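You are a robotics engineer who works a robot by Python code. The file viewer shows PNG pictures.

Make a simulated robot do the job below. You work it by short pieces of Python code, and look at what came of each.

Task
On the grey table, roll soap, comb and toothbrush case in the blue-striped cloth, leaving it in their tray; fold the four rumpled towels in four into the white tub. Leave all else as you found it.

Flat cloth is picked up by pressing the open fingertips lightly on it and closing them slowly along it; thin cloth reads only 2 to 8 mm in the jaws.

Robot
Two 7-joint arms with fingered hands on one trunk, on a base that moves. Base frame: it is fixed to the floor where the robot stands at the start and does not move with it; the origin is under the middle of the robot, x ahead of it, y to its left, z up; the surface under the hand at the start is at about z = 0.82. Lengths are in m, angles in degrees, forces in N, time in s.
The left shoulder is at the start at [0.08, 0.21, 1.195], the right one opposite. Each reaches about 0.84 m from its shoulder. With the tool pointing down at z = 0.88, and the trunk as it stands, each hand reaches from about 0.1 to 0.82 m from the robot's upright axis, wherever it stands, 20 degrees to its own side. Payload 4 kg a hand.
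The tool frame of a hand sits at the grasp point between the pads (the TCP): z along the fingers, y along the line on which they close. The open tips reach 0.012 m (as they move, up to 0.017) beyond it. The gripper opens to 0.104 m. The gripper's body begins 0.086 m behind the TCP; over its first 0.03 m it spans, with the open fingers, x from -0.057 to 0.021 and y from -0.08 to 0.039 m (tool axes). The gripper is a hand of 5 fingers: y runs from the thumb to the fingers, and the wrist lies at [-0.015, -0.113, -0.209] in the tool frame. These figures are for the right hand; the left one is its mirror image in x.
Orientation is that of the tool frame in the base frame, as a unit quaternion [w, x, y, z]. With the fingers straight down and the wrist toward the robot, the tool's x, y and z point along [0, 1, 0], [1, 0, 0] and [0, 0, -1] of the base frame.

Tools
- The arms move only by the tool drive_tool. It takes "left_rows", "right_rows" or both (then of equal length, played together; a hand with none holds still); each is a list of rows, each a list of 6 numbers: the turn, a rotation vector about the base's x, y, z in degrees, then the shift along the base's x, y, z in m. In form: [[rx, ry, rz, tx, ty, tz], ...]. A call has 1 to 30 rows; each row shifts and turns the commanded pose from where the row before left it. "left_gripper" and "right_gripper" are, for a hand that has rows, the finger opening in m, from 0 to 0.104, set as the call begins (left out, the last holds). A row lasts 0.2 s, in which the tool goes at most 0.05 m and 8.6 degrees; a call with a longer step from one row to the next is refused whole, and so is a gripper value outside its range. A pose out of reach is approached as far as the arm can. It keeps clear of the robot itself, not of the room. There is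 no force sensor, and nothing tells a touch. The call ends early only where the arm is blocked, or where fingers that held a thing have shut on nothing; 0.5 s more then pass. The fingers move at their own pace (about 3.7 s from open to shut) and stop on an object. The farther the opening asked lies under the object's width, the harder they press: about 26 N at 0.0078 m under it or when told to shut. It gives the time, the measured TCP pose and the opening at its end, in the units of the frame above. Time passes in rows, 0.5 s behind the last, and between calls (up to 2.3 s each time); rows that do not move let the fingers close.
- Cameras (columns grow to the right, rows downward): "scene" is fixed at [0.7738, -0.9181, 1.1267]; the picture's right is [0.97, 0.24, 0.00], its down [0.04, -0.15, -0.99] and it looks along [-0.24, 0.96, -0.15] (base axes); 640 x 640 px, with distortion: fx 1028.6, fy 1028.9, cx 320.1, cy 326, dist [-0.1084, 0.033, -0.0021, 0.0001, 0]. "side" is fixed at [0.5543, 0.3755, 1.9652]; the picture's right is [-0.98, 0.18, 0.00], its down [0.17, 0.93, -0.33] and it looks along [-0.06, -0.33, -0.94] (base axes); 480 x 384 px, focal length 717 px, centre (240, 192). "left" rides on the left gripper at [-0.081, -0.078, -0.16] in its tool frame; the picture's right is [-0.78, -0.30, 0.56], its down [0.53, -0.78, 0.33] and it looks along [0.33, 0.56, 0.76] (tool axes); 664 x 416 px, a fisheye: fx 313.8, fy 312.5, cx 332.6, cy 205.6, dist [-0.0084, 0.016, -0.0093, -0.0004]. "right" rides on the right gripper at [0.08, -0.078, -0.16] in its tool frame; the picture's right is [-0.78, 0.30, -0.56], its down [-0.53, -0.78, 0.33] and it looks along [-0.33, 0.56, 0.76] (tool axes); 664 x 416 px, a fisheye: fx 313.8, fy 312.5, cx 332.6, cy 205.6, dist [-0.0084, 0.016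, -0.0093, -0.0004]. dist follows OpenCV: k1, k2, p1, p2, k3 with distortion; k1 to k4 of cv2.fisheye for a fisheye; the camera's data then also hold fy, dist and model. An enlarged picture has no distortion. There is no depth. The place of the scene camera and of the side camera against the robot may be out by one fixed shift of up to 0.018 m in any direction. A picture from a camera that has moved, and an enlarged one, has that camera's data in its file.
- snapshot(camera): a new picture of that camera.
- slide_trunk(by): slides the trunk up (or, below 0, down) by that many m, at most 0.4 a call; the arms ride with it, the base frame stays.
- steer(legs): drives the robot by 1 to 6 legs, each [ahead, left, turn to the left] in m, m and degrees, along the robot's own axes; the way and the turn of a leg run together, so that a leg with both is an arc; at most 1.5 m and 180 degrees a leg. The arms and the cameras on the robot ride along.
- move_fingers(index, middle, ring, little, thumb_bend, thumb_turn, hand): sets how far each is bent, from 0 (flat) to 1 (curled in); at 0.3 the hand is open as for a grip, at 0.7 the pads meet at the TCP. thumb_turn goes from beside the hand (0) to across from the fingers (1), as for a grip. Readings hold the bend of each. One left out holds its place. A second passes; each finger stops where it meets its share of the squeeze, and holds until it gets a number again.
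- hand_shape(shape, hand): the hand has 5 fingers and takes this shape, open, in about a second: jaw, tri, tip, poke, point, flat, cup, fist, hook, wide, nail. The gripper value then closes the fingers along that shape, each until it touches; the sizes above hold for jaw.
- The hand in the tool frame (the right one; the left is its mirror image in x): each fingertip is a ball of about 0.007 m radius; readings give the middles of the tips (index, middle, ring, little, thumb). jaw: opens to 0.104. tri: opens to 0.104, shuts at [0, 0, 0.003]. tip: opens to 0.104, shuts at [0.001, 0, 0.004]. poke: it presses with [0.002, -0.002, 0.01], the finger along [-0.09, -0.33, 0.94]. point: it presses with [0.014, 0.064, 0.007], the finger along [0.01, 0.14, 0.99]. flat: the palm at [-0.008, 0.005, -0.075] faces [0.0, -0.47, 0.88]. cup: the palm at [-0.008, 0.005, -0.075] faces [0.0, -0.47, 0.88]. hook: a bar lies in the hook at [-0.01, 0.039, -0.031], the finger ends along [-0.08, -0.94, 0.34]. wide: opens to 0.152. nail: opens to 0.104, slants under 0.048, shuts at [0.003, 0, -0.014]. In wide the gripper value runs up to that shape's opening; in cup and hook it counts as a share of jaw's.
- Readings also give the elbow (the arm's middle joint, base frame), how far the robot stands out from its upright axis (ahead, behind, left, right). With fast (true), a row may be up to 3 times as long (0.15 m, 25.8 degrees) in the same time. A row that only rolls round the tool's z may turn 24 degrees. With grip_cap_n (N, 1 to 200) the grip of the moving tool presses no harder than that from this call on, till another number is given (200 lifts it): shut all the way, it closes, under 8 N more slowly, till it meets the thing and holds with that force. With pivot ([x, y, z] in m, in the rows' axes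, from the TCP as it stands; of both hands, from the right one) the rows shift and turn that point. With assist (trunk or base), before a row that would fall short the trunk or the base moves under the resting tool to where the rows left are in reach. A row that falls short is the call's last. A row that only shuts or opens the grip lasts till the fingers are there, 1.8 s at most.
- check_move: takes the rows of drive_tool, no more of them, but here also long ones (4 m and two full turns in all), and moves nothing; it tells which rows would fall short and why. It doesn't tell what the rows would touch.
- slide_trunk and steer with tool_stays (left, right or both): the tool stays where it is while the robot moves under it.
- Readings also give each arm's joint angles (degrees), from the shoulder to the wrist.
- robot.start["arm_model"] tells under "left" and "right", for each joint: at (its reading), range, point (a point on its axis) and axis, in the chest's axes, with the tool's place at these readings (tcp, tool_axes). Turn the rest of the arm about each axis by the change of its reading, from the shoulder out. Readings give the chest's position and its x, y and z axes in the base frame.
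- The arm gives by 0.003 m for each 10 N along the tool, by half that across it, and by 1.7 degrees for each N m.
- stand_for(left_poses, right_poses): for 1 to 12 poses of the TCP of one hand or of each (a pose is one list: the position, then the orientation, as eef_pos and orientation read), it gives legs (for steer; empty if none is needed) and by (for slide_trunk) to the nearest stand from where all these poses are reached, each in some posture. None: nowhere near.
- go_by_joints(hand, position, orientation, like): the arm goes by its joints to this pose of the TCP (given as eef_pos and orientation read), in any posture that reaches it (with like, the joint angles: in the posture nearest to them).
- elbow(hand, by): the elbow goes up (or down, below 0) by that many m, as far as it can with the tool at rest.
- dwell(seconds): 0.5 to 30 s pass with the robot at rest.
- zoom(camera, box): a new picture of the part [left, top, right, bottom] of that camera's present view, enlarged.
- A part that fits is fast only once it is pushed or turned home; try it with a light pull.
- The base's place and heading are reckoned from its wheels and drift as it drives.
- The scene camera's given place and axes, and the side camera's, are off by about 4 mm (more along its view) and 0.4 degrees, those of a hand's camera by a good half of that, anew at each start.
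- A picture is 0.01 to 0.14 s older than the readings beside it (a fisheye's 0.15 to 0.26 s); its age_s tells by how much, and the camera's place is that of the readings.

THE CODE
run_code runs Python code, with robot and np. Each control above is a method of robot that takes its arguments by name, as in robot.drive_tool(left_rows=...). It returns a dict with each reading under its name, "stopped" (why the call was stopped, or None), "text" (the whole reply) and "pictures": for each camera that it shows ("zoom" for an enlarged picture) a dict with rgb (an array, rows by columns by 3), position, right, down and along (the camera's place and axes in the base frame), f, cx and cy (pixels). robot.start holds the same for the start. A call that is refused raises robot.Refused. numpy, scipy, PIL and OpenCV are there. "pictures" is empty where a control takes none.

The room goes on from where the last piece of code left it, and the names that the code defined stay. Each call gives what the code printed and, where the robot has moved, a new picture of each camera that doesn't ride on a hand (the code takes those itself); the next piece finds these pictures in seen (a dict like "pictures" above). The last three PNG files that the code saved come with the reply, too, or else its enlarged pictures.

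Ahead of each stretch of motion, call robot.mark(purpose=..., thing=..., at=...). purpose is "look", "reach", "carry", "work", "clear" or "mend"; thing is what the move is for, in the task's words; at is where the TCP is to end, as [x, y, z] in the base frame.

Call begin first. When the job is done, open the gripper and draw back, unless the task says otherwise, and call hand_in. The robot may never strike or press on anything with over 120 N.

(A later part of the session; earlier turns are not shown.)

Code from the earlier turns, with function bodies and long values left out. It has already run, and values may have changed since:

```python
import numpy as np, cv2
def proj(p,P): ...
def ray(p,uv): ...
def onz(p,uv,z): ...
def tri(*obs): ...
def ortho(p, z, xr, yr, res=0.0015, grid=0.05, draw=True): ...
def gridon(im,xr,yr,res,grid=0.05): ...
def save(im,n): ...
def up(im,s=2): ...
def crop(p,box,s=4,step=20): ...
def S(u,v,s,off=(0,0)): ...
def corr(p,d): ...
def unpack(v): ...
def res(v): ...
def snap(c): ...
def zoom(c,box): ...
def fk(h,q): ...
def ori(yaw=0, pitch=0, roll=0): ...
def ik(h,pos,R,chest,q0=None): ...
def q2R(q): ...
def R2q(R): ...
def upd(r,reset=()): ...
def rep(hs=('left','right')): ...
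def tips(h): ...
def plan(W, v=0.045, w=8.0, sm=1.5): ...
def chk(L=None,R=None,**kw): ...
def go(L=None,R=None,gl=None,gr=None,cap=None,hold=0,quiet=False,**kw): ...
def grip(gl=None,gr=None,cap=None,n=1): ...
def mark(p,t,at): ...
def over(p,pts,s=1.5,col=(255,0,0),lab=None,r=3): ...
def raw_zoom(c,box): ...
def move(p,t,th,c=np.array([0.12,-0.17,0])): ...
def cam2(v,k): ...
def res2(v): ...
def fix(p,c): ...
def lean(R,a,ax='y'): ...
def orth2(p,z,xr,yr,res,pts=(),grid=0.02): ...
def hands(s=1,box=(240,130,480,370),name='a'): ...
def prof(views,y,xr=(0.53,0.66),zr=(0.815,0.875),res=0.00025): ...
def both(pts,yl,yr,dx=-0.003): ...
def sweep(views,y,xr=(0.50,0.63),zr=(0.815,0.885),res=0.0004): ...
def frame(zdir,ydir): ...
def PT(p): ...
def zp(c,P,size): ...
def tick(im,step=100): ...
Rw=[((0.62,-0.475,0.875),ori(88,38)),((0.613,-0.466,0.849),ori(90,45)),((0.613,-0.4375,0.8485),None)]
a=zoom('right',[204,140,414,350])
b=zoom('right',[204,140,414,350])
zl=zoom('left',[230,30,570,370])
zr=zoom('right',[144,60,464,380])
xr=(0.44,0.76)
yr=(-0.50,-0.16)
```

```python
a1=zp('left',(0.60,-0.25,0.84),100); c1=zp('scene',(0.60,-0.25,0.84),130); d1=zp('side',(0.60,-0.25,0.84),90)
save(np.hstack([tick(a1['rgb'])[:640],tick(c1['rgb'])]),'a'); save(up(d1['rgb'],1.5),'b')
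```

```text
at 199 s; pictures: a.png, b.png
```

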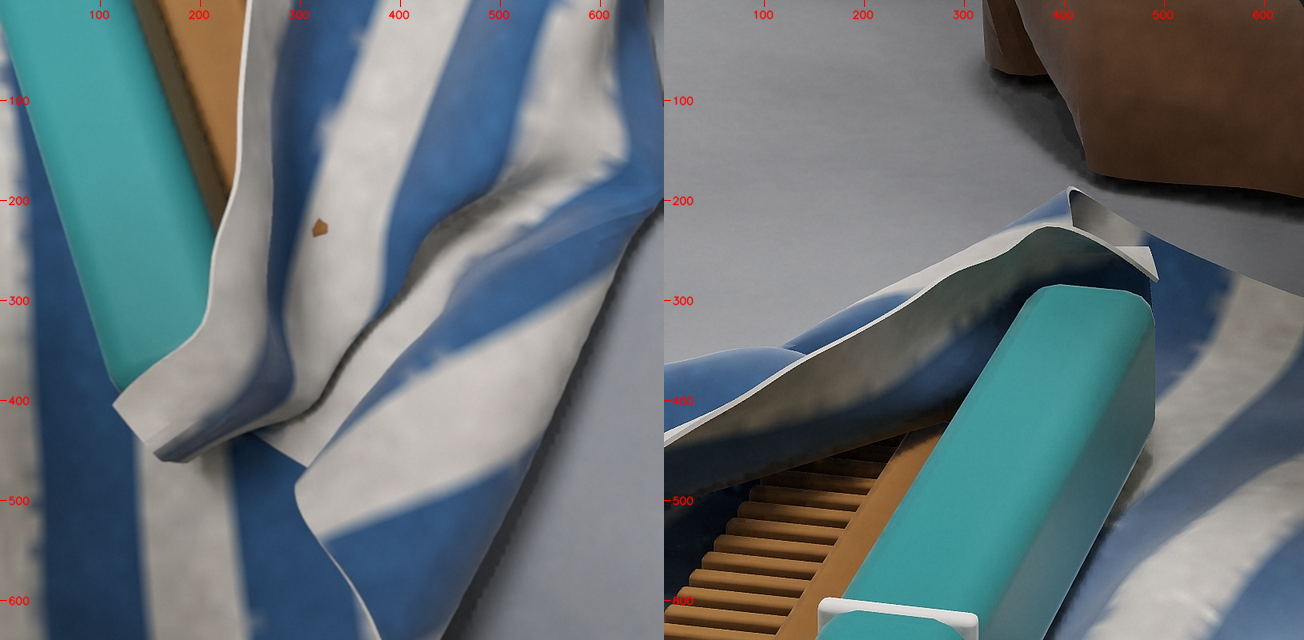

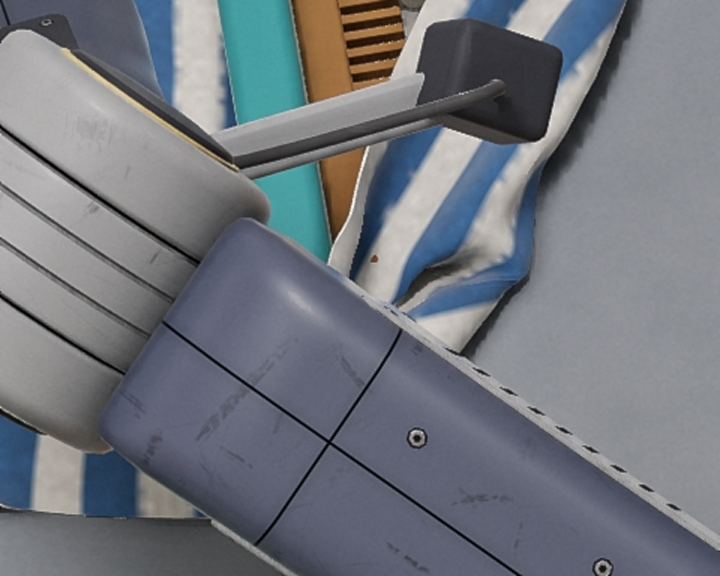

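```python
print('tip',tri((a1,(113,406)),(c1,(494,280))))
print('2nd',tri((a1,(155,457)),(c1,(485,247))))
print('wall top',tri((a1,(205,325)),(c1,(385,227))))
print('S fold',tri((a1,(297,487)),(c1,(408,188))))
print('case end top',tri((a1,(118,385)),(c1,(485,300))), onz(a1,(118,385),0.843))
print('snag',onz(a1,(320,228),0.833))
Lw=[((0.622,-0.225,0.872),ori(-88,25)),((0.620,-0.240,0.848),ori(-88,28))]
chk(L=Lw)
```

```text
tip (array([ 0.6252862 , -0.24576935,  0.84675512]), [0.0005, 0.0005])
2nd (array([ 0.62171933, -0.2370795 ,  0.84813483]), [0.0003, 0.0003])
wall top (array([ 0.60919993, -0.24895674,  0.8545818 ]), [0.0002, 0.0002])
S fold (array([ 0.60631931, -0.22680334,  0.85196296]), [0.0007, 0.0007])
case end top (array([ 0.62452349, -0.24891206,  0.84479888]), [0.0004, 0.0004]) [ 0.62538619 -0.24947017  0.843     ]
snag [ 0.59540984 -0.26434112  0.833     ]
6 rows: every row is in reach
left fingertips at the last pose, as now bent (base frame): [[0.614, -0.263, 0.856], [0.631, -0.262, 0.856], [0.648, -0.261, 0.86], [0.662, -0.256, 0.872], [0.619, -0.219, 0.834]]
at 199 s; pictures: scene, side
```

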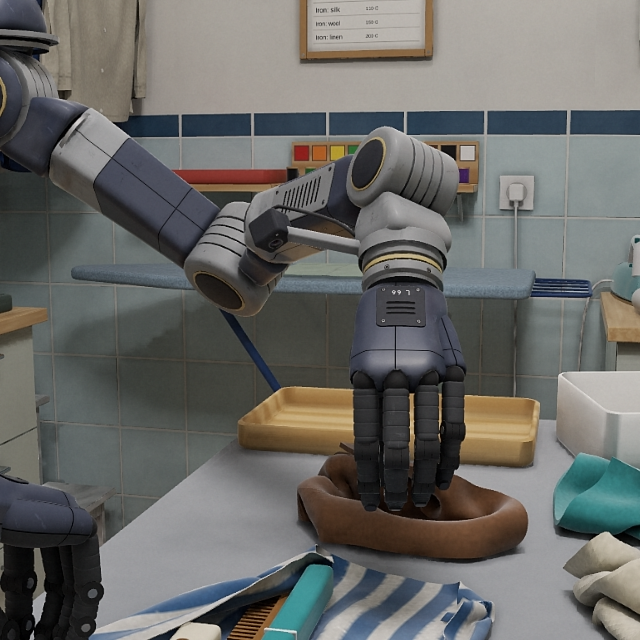

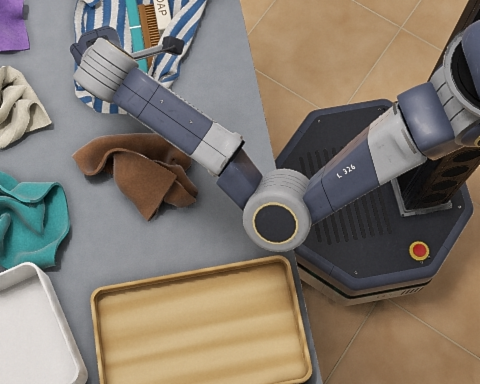

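```python
mark('mend','blue-striped cloth',[0.619,-0.238,0.850])
go(L=[((0.621,-0.233,0.876),ori(-88,22)),((0.6195,-0.2385,0.8505),ori(-88,25))],R=[((0.49,-0.405,0.85),None),None],v=[0.02,0.011],gl=0.03)
a=zoom('left',[250,140,460,350])
grip(gl=0.0,cap=20,n=1); print(tips('left').round(4))
b=zoom('left',[250,140,460,350]); save(np.hstack([a['rgb'],b['rgb']]),'a')
```

```text
left [ 0.6186 -0.2377  0.8513] err mm [-0.9  0.8  0.8] deg [ 0.  -0.1  0. ] open 0.0302 q [15, 39, -49, 67, 85, -66, -71] elb [0.367, 0.105, 0.954]
right [ 0.4898 -0.4043  0.8503] err mm [-0.2  0.7  0.3] deg [0.1 0.  0.1] open 0.0 q [89, 36, -79, 101, 80, -92, -71] elb [0.183, -0.548, 0.948]
left [ 0.6192 -0.2375  0.8546] err mm [-0.3  1.   4.1] deg [-0.3 -0.3  0. ] open 0.0 q [15, 39, -48, 67, 85, -66, -71] elb [0.367, 0.105, 0.954]
[[ 0.6105 -0.2435  0.8516]
 [ 0.6281 -0.2398  0.8509]
 [ 0.6475 -0.237   0.8545]
 [ 0.6608 -0.2308  0.8667]
 [ 0.6194 -0.24    0.8538]]
at 204 s; pictures: scene, side, a.png
```

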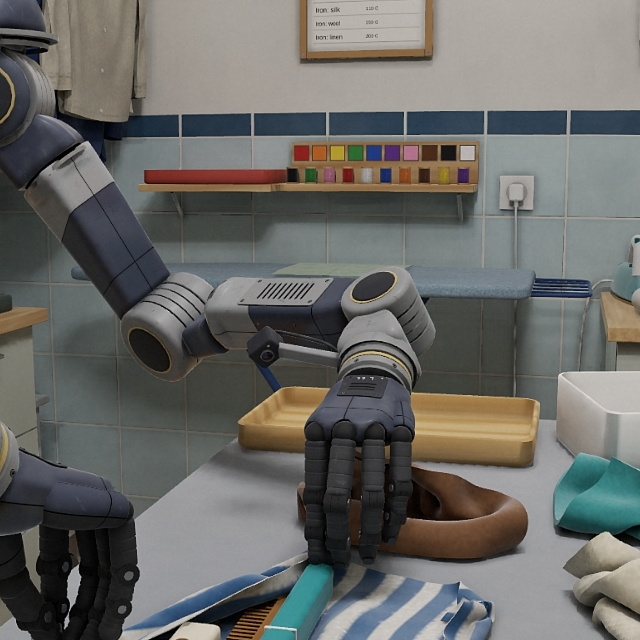

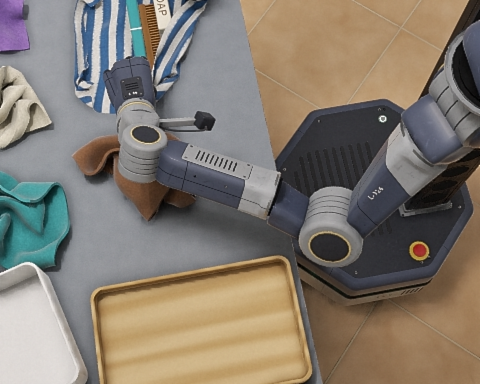

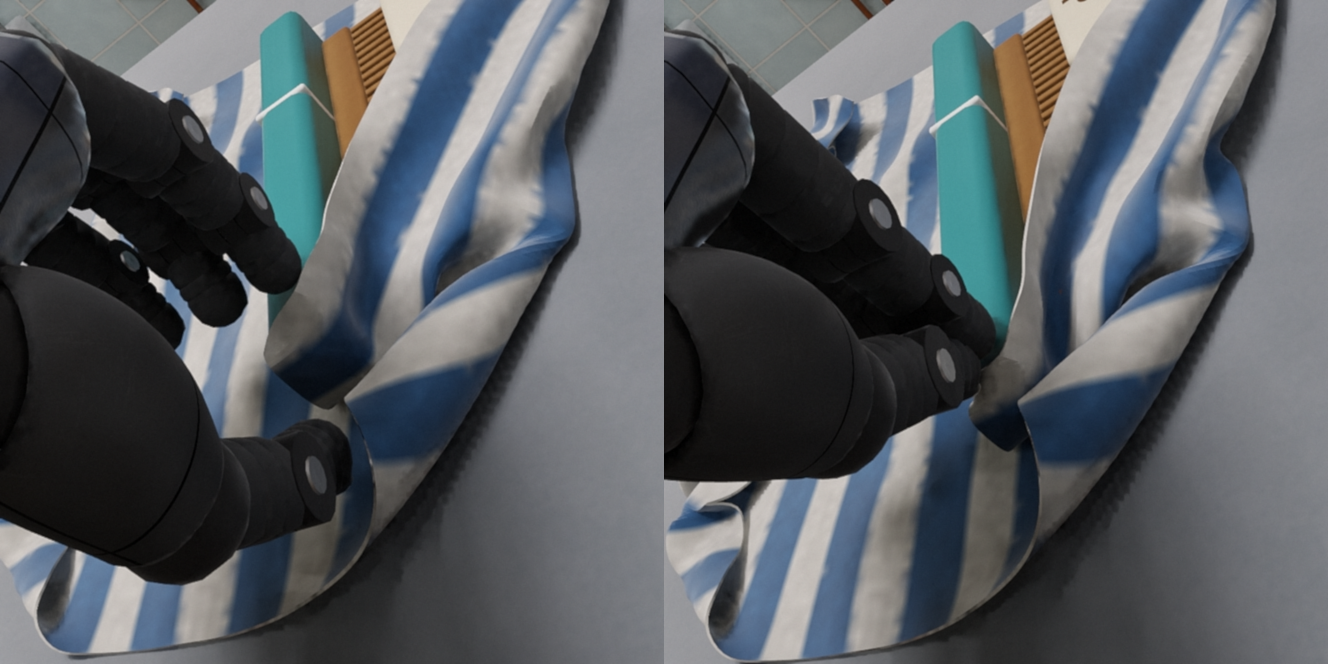

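```python
go(L=[((0.619,-0.232,0.868),None),((0.606,-0.226,0.876),ori(-88,20))],v=[0.008,0.004],gl=0.032)
a1=zp('left',(0.595,-0.235,0.845),110); c1=zp('scene',(0.595,-0.235,0.845),130)
save(np.hstack([tick(a1['rgb'])[:640],tick(c1['rgb'])]),'a')
```

```text
left [ 0.6053 -0.2258  0.8761] err mm [-0.7  0.2  0.1] deg [-0.4  0.2  0.1] open 0.0305 q [19, 41, -52, 75, 80, -69, -61] elb [0.371, 0.118, 0.96]
at 208 s; pictures: scene, side, a.png
```

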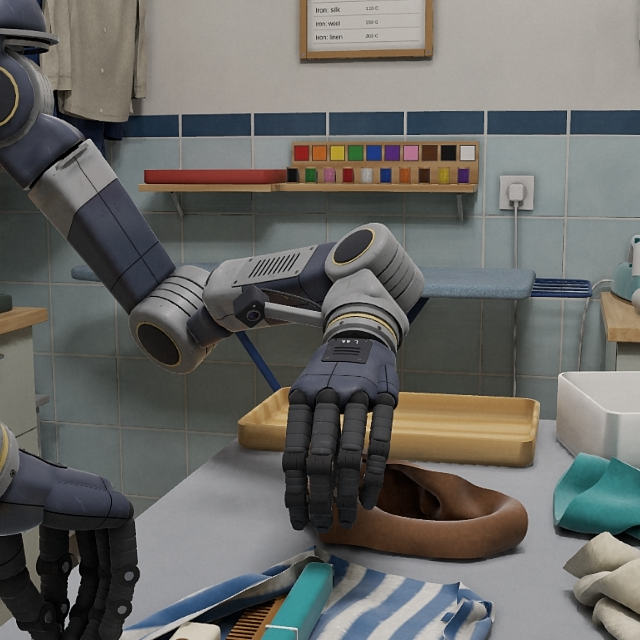

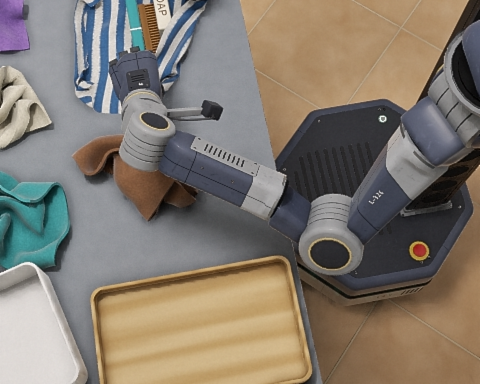

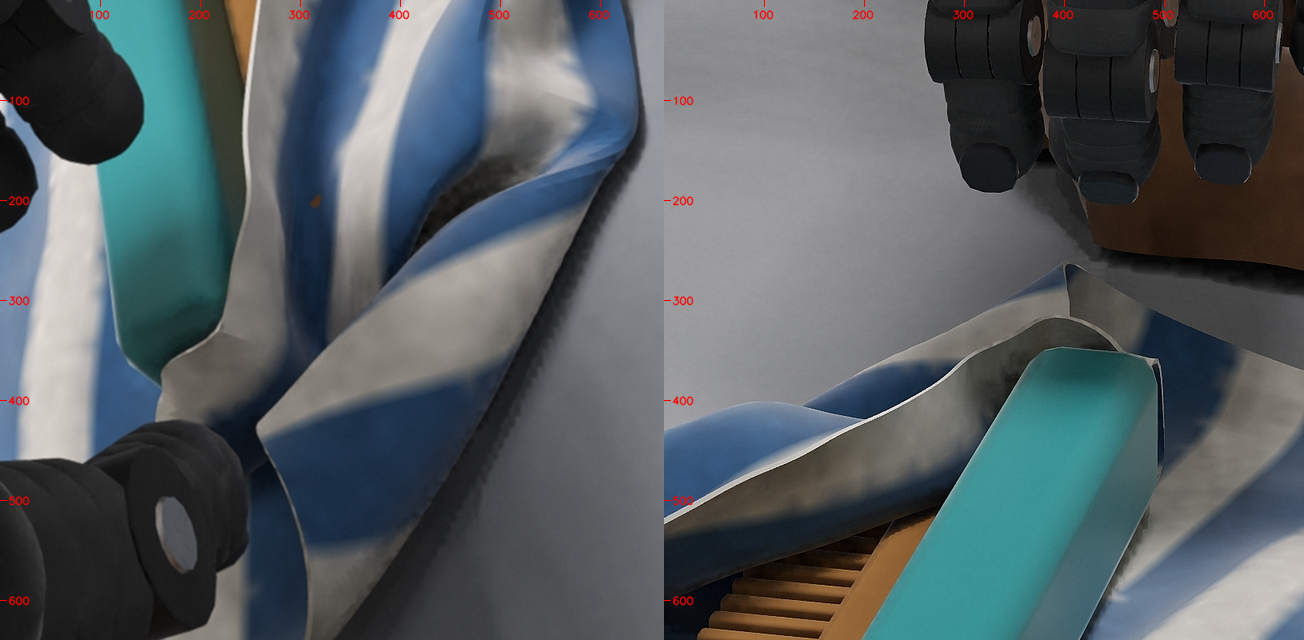

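```python
go(L=[((0.599,-0.2305,0.847),ori(-86,22))],v=0.011)
grip(gl=0.0,cap=20,n=1); print(tips('left').round(4))
a=zoom('left',[250,140,460,350])
go(L=[((0.594,-0.212,0.862),None),((0.572,-0.205,0.888),ori(-86,12))],v=0.013)
b=zoom('left',[230,80,510,360]); save(np.hstack([a['rgb'],b['rgb']]),'a')
```

```text
left [ 0.5992 -0.2293  0.8491] err mm [0.2 1.2 2.1] deg [-0.5 -0.1  0.2] open 0.0314 q [20, 36, -52, 74, 79, -65, -64] elb [0.348, 0.114, 0.944]
left [ 0.5998 -0.23    0.8529] err mm [0.8 0.5 5.9] deg [-0.9 -0.5  0.3] open 0.0 q [20, 36, -52, 75, 79, -65, -64] elb [0.349, 0.114, 0.944]
[[ 0.5934 -0.235   0.8496]
 [ 0.6122 -0.2439  0.8543]
 [ 0.6274 -0.2276  0.8538]
 [ 0.6416 -0.2244  0.8649]
 [ 0.6002 -0.2259  0.847 ]]
left [ 0.5715 -0.2042  0.8882] err mm [-0.5  0.8  0.2] deg [-0.1 -0.2  0.4] open 0.0 q [23, 39, -55, 88, 69, -75, -47] elb [0.358, 0.129, 0.955]
at 214 s; pictures: scene, side, a.png
```

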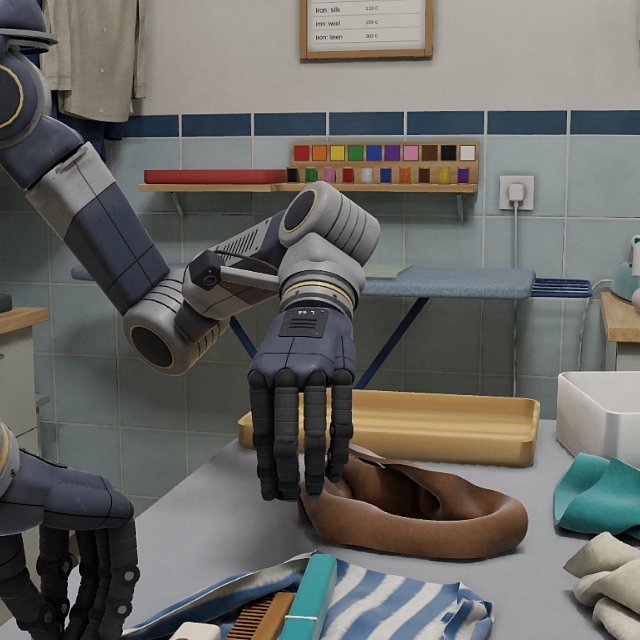

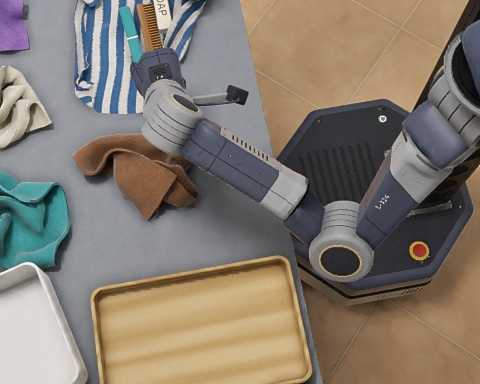

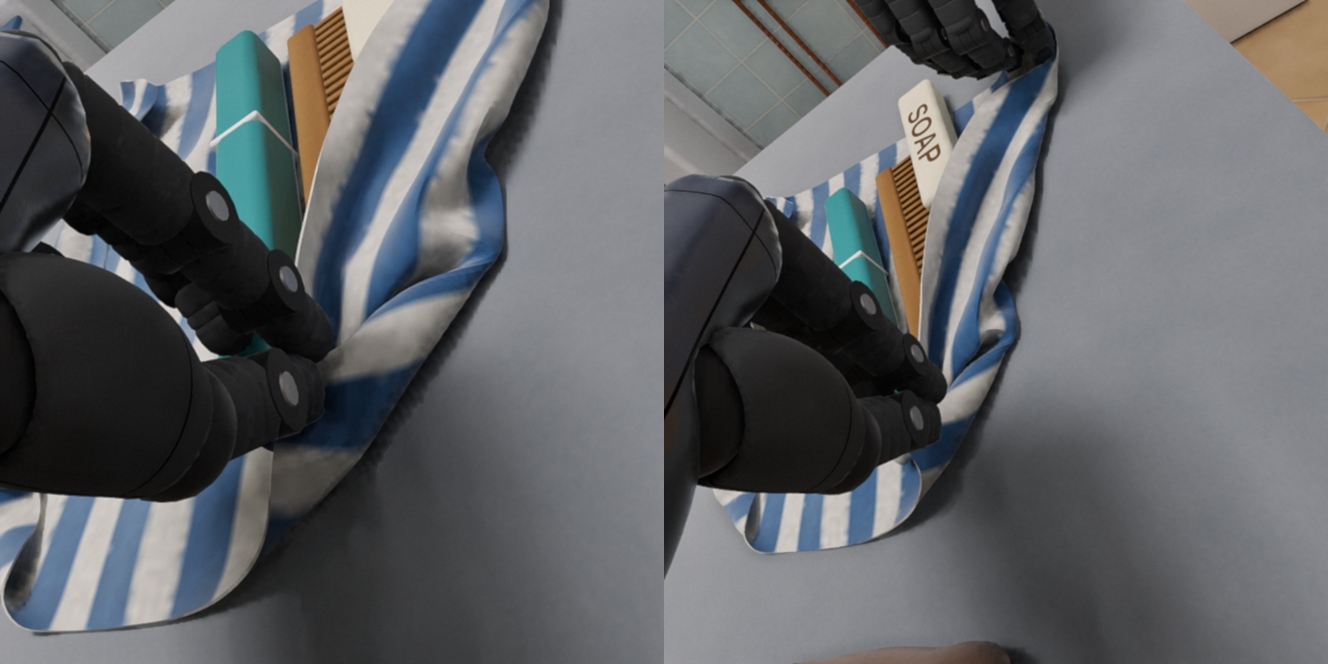

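```python
zl=zoom('left',[250,60,470,280]); zd=zoom('side',[100,0,200,80]); xr=(0.50,0.70); yr=(-0.49,-0.2)
save(np.vstack([np.hstack([ortho(zl,0.843,xr,yr,0.0005,0.02),ortho(zd,0.843,xr,yr,0.0005,0.02)]),np.hstack([ortho(zl,0.832,xr,yr,0.0005,0.02),ortho(zd,0.832,xr,yr,0.0005,0.02)])]),'a')
```

```text
at 216 s; pictures: a.png
```

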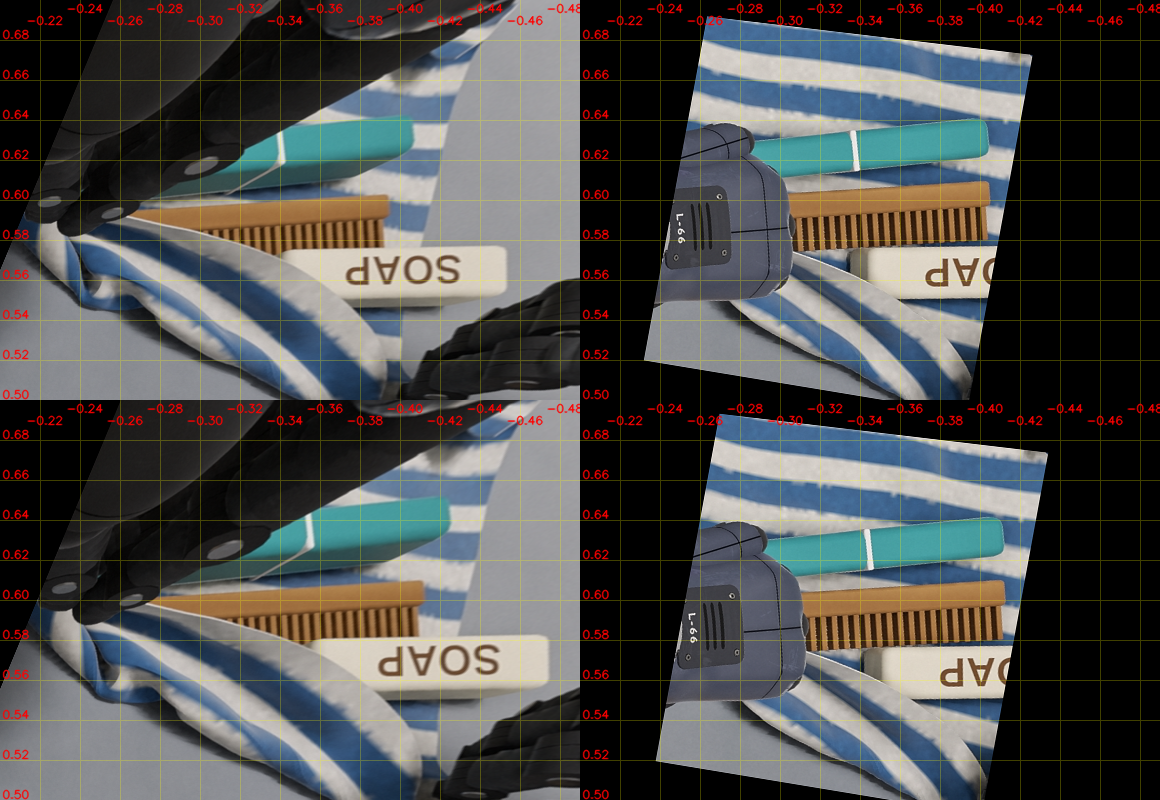

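```python
mark('mend','toothbrush case',[0.6235,-0.322,0.8435])
go(R=[((0.474,-0.428,0.838),None)],v=0.015,quiet=True)
go(R=[((0.468,-0.436,0.838),None),((0.462,-0.45,0.872),None)],v=[0.003,0.02],gr=0.034,sm=1.0,quiet=True)
Lw=[((0.60,-0.27,0.905),ori(-40,4)),((0.6235,-0.322,0.885),ori(5.5,-4)),((0.6235,-0.322,0.8435),None)]
Rw=[((0.49,-0.55,0.95),ori(45,0)),((0.51,-0.585,0.975),ori(25,0)),None]
go(L=Lw,R=Rw,v=[0.04,0.04,0.014],gl=0.036)
print(tips('left').round(4))
a=zoom('left',[230,110,490,370])
grip(gl=0.008,cap=14,n=1); print(tips('left').round(4))
b=zoom('left',[230,110,490,370]); save(np.hstack([a['rgb'],b['rgb']]),'a')
```

```text
left [ 0.623  -0.3219  0.8426] err mm [-0.5  0.1 -0.9] deg [ 0.1 -0.3  0.2] open 0.035 q [-25, 52, -48, 60, 5, -87, 70] elb [0.412, -0.042, 0.999]
right [ 0.5097 -0.5848  0.9745] err mm [-0.3  0.2 -0.5] deg [ 0.1 -0.1 -0.1] open 0.0342 q [94, 55, -59, 103, 77, -91, -29] elb [0.165, -0.616, 1.014]
[[ 0.6478 -0.3259  0.8373]
 [ 0.6468 -0.309   0.8373]
 [ 0.6467 -0.2911  0.8416]
 [ 0.647  -0.2778  0.8526]
 [ 0.5971 -0.3249  0.8414]]
left [ 0.6237 -0.3219  0.8427] err mm [ 0.2  0.1 -0.8] deg [ 0.2 -0.3  0.2] open 0.0146 q [-25, 52, -48, 60, 5, -87, 70] elb [0.412, -0.042, 1.0]
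[[ 0.6376 -0.3269  0.8375]
 [ 0.635  -0.3102  0.8382]
 [ 0.6327 -0.2933  0.8422]
 [ 0.629  -0.2791  0.8539]
 [ 0.6072 -0.3247  0.8416]]
at 224 s; pictures: scene, side, a.png
```

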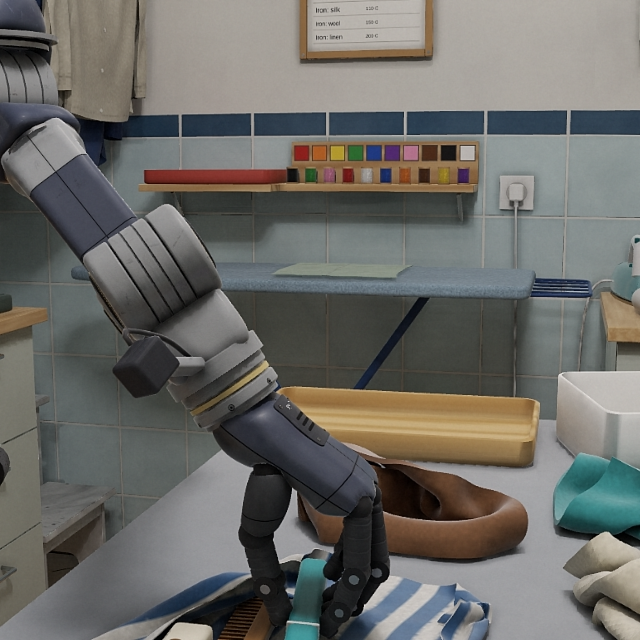

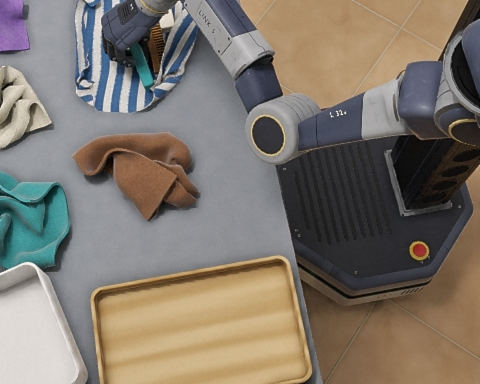

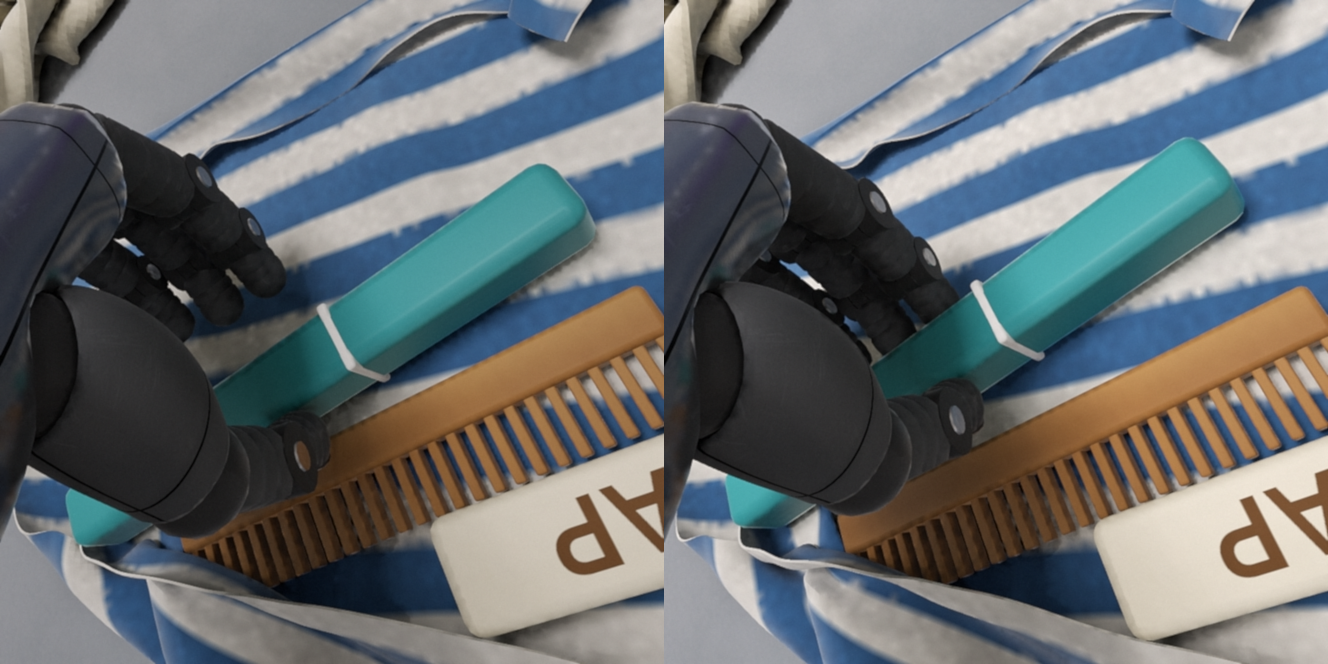

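```python
zl=zoom('left',[230,60,530,360]); xr=(0.52,0.68); yr=(-0.48,-0.2)
save(np.vstack([ortho(zl,0.8465,xr,yr,0.0004,0.02),ortho(zl,0.832,xr,yr,0.0004,0.02)]),'a')
```

```text
at 224 s; pictures: a.png
```

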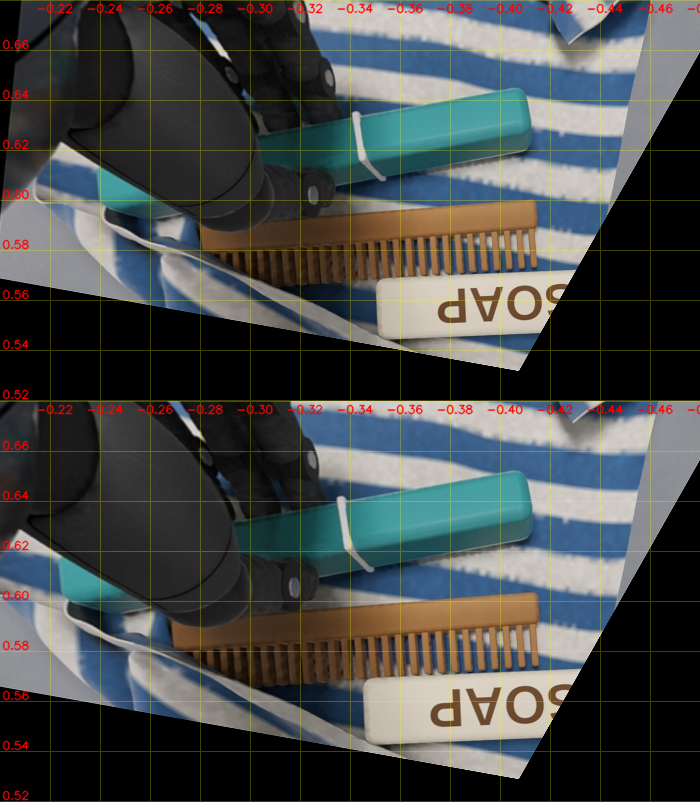

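```python
mark('mend','toothbrush case',[0.513,-0.07,0.8408])
go(L=[((0.626,-0.328,0.875),None),((0.60,-0.29,0.905),ori(3,-4)),((0.513,-0.10,0.895),ori(-3,-4)),((0.513,-0.07,0.868),ori(-3.4,-4)),((0.513,-0.07,0.8408),None)],v=[0.016,0.035,0.045,0.03,0.013])
zd=zoom('side',[170,110,290,230]); 
go(L=[((0.513,-0.07,0.8412),None),((0.513,-0.07,0.872),None)],v=[0.00012,0.02],gl=0.038,sm=1.0,quiet=True)
mark('mend','soap',[0.563,-0.407,0.8435])
go(L=[((0.535,-0.25,0.90),ori(0,0)),((0.563,-0.407,0.885),ori(2,3)),((0.563,-0.407,0.865),None)],v=[0.045,0.045,0.02],gl=0.04)
zl=zoom('left',[230,90,510,370]); zd=zoom('side',[170,110,290,230])
save(np.hstack([orth2(zl,0.8425,(0.50,0.64),(-0.50,-0.28),0.0004,tips('left')),ortho(zd,0.8435,(0.44,0.58),(-0.18,0.04),0.0004,0.02)]),'a')
```

```text
left [ 0.5122 -0.0706  0.8418] err mm [-0.8 -0.6  1. ] deg [-0.1  0.1  0.4] open 0.014 q [43, 1, -66, 119, -10, -88, 18] elb [0.183, 0.054, 0.895]
left [ 0.5629 -0.4067  0.8639] err mm [-0.1  0.3 -1.1] deg [0.  0.  0.1] open 0.0389 q [-39, 57, -52, 55, 2, -90, 80] elb [0.397, -0.1, 1.02]
at 234 s; pictures: scene, side, a.png
```

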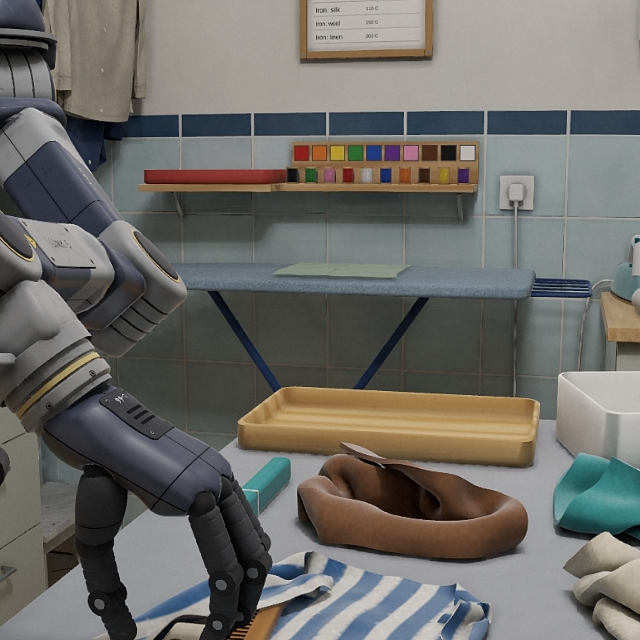

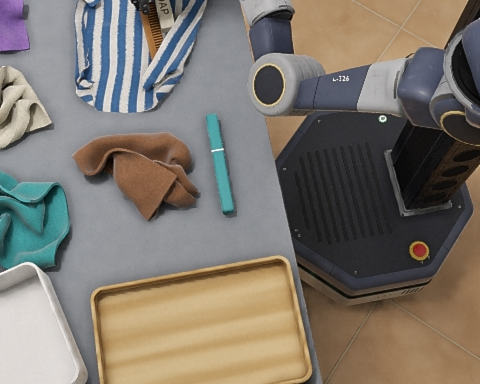

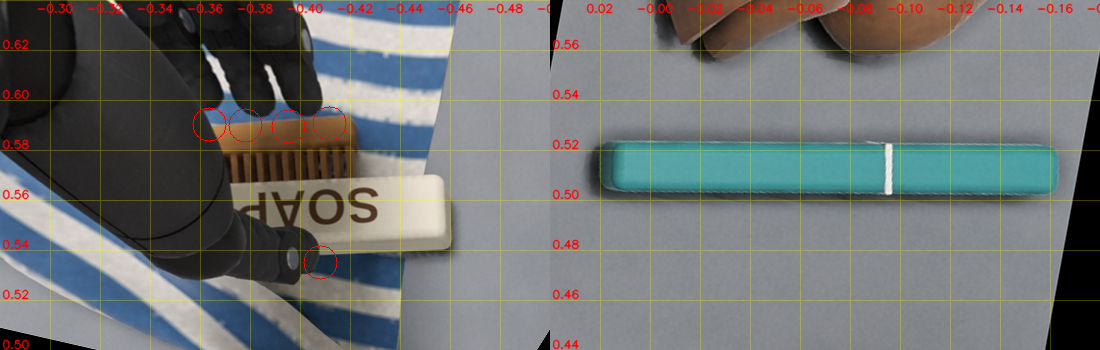

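```python
go(L=[((0.559,-0.408,0.8412),ori(2,4))],v=0.011)
grip(gl=0.012,cap=14,n=1); print(tips('left').round(4))
go(L=[((0.559,-0.408,0.872),None)],v=0.014)
zl=zoom('left',[230,90,510,370]); save(np.hstack([zl['rgb'][:640],zp('scene',(0.56,-0.40,0.87),200)['rgb']]),'a')
save(ortho(zl,0.8735,(0.50,0.64),(-0.50,-0.28),0.0004,0.02),'b')
```

```text
left [ 0.5584 -0.4077  0.84  ] err mm [-0.6  0.3 -1.2] deg [ 0.1 -0.1  0. ] open 0.0389 q [-40, 55, -53, 53, 0, -87, 82] elb [0.39, -0.099, 1.011]
left [ 0.5584 -0.4075  0.8406] err mm [-0.6  0.5 -0.6] deg [0.2 0.  0. ] open 0.0224 q [-40, 55, -53, 54, 0, -87, 82] elb [0.39, -0.099, 1.011]
[[ 0.5764 -0.413   0.8376]
 [ 0.576  -0.3961  0.8389]
 [ 0.5757 -0.3798  0.8419]
 [ 0.5719 -0.3648  0.8551]
 [ 0.541  -0.4087  0.8376]]
left [ 0.5593 -0.4074  0.8714] err mm [ 0.3  0.6 -0.6] deg [ 0.1 -0.1  0. ] open 0.0221 q [-40, 57, -52, 56, 1, -91, 80] elb [0.396, -0.101, 1.02]
at 237 s; pictures: scene, side, a.png, b.png
```

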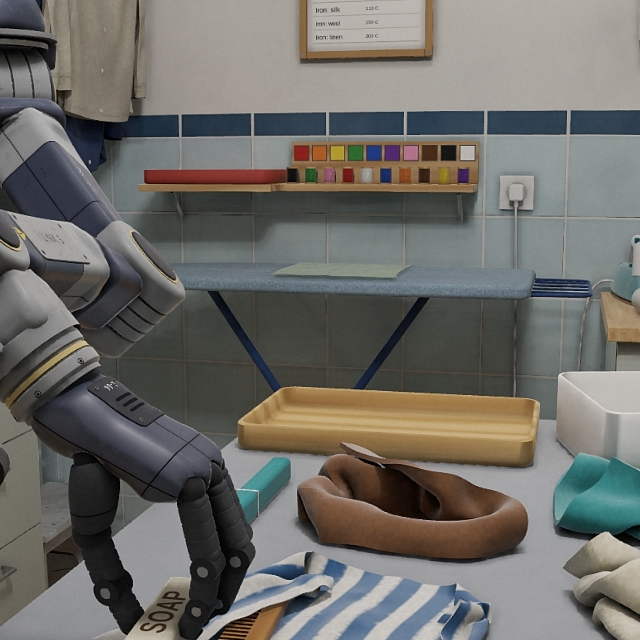

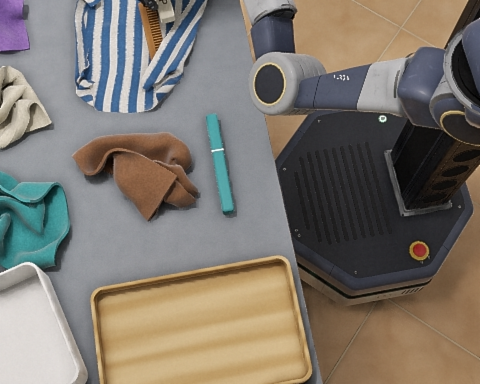

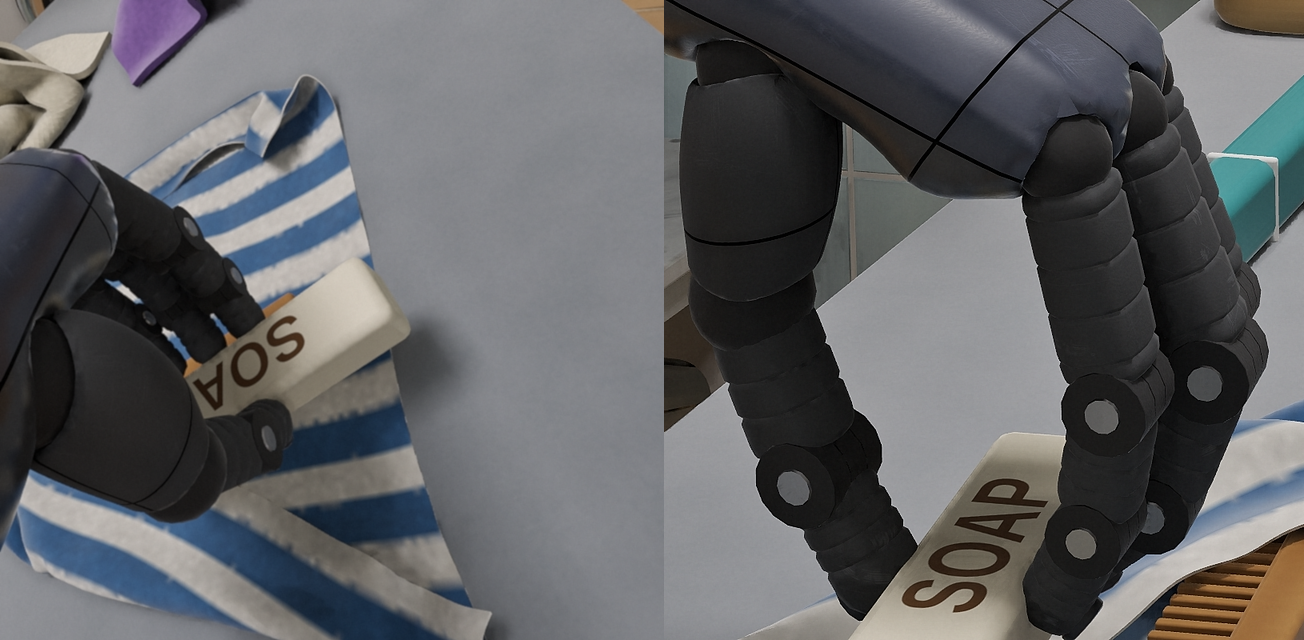

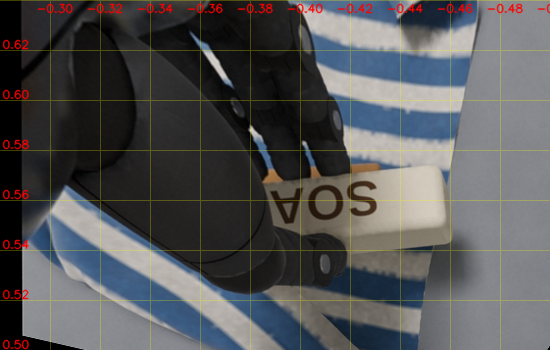

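```python
Lw=[((0.55,-0.38,0.895),None),((0.475,-0.11,0.885),ori(-2.5,4)),((0.467,-0.077,0.862),None),((0.467,-0.077,0.8385),None)]
chk(L=Lw)
mark('mend','soap',[0.467,-0.077,0.8385])
go(L=Lw,v=[0.03,0.045,0.03,0.012])
go(L=[((0.465,-0.077,0.839),None),((0.465,-0.077,0.87),None)],v=[0.0008,0.02],gl=0.036,sm=1.0,quiet=True)
mark('mend','comb',[0.588,-0.345,0.834])
go(L=[((0.52,-0.21,0.90),ori(0,0)),((0.588,-0.347,0.885),ori(4,1)),((0.588,-0.347,0.862),None)],v=[0.045,0.045,0.02],gl=0.046)
zl=zoom('left',[230,90,510,370]); zd=zoom('side',[170,110,290,230])
save(np.hstack([orth2(zl,0.831,(0.51,0.65),(-0.46,-0.24),0.0004,tips('left')),ortho(zd,0.8415,(0.43,0.57),(-0.18,0.04),0.0004,0.02)]),'a')
```

```text
10 rows: every row is in reach
left fingertips at the last pose, as now bent (base frame): [[0.485, -0.083, 0.835], [0.485, -0.067, 0.836], [0.485, -0.05, 0.839], [0.483, -0.035, 0.852], [0.449, -0.077, 0.835]]
left [ 0.4671 -0.0762  0.8427] err mm [0.1 0.8 4.2] deg [ 0.2 -0.7 -0. ] open 0.0224 q [29, -28, -48, 128, -26, -66, 7] elb [0.059, -0.018, 0.936]
left [ 0.5877 -0.3469  0.8613] err mm [-0.3  0.1 -0.7] deg [ 0.1 -0.1  0.1] open 0.0437 q [97, -54, -123, 66, -67, -68, 39] elb [0.211, -0.193, 1.008]
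at 247 s; pictures: scene, side, a.png
```

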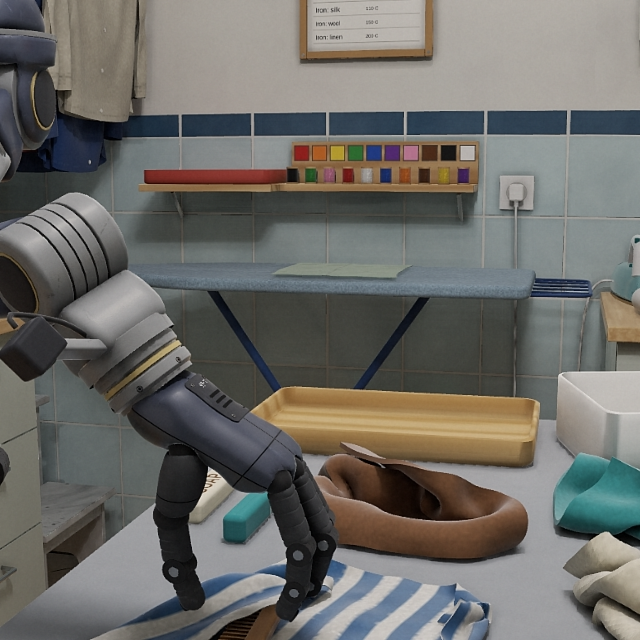

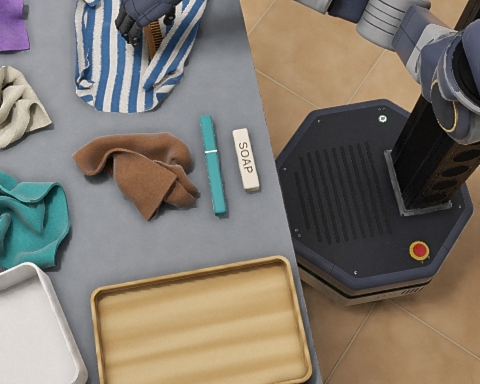

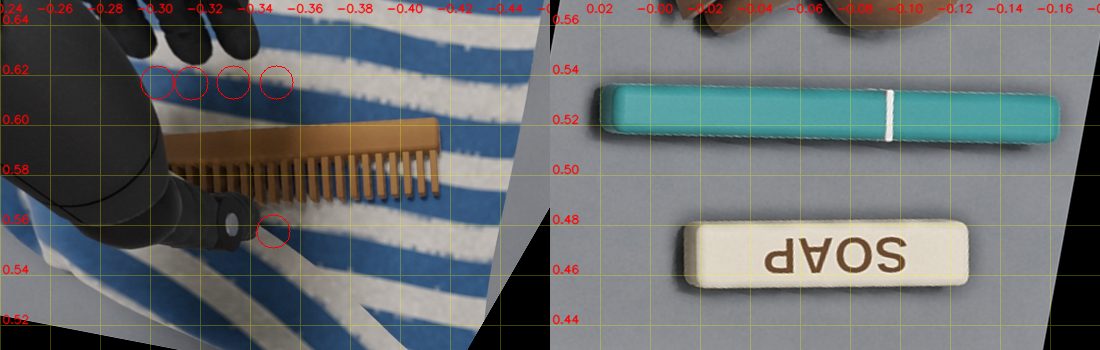

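```python
go(L=[((0.587,-0.362,0.85),ori(3,1)),((0.587,-0.362,0.8358),None)],v=[0.012,0.009],gl=0.04)
grip(gl=0.015,cap=10,n=1); print(tips('left').round(4))
zl=zoom('left',[230,90,510,370])
save(np.hstack([zl['rgb'][100:600],np.pad(ortho(zl,0.831,(0.51,0.65),(-0.46,-0.24),0.0004,0.02),((0,150),(0,0),(0,0)))[:500]]),'a')
chk(L=[((0.587,-0.372,0.875),None),((0.56,-0.33,0.905),None),((0.478,-0.11,0.895),ori(-3,1)),((0.474,-0.093,0.853),None)])
```

```text
left [ 0.5866 -0.3619  0.8362] err mm [-0.4  0.1  0.4] deg [ 0.1 -0.1  0.3] open 0.0406 q [97, -55, -120, 60, -70, -64, 42] elb [0.212, -0.196, 1.012]
left [ 0.5864 -0.3621  0.8355] err mm [-0.6 -0.1 -0.3] deg [ 0.2 -0.   0.3] open 0.0272 q [97, -55, -120, 60, -70, -64, 43] elb [0.212, -0.196, 1.012]
[[ 0.6061 -0.3672  0.8324]
 [ 0.6057 -0.3499  0.8313]
 [ 0.6028 -0.3336  0.8351]
 [ 0.6011 -0.3196  0.8483]
 [ 0.5653 -0.3644  0.8336]]
10 rows: every row is in reach
left fingertips at the last pose, as now bent (base frame): [[0.493, -0.1, 0.849], [0.493, -0.082, 0.849], [0.493, -0.066, 0.853], [0.492, -0.052, 0.866], [0.453, -0.093, 0.849]]
at 250 s; pictures: scene, side, a.png
```

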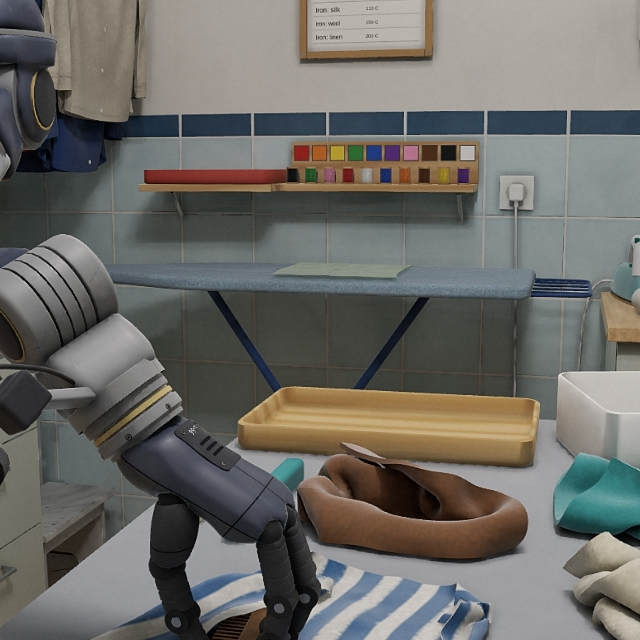

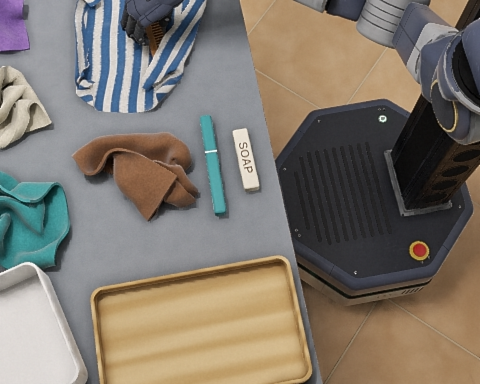

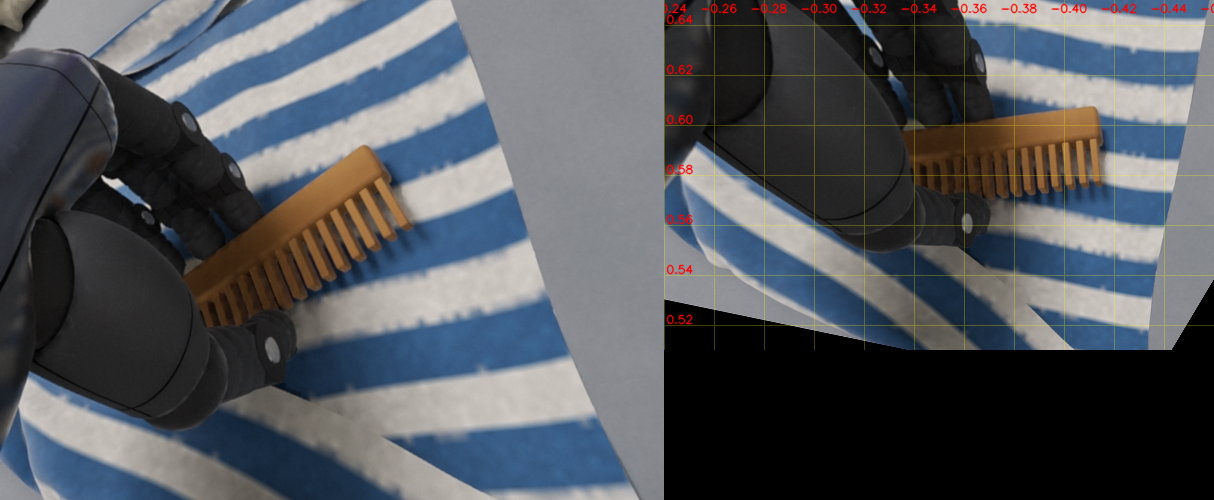

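```python
import inspect
rep()
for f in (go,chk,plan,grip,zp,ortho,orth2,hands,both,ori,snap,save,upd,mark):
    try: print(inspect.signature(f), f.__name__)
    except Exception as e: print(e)
ps=snap('side'); pc=snap('scene')
save(ortho(ps,0.825,(0.40,1.02),(-0.6,0.34),0.001,0.05),'a.png')
save(pc['rgb'],'b.png')
```

```text
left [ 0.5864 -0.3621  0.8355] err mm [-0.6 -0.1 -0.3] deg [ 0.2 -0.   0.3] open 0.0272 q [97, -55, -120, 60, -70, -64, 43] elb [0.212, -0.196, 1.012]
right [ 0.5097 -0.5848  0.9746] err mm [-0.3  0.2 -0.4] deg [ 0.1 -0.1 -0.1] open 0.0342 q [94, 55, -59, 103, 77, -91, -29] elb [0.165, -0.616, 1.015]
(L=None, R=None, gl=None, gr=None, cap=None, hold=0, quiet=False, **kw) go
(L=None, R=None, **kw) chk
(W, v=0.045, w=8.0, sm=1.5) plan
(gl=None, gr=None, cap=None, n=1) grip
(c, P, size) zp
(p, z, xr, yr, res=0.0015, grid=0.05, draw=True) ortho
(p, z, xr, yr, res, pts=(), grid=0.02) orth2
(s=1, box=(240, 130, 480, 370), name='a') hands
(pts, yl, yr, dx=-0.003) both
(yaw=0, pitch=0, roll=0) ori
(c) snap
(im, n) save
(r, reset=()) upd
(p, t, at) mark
at 250 s; pictures: a.png, b.png
```

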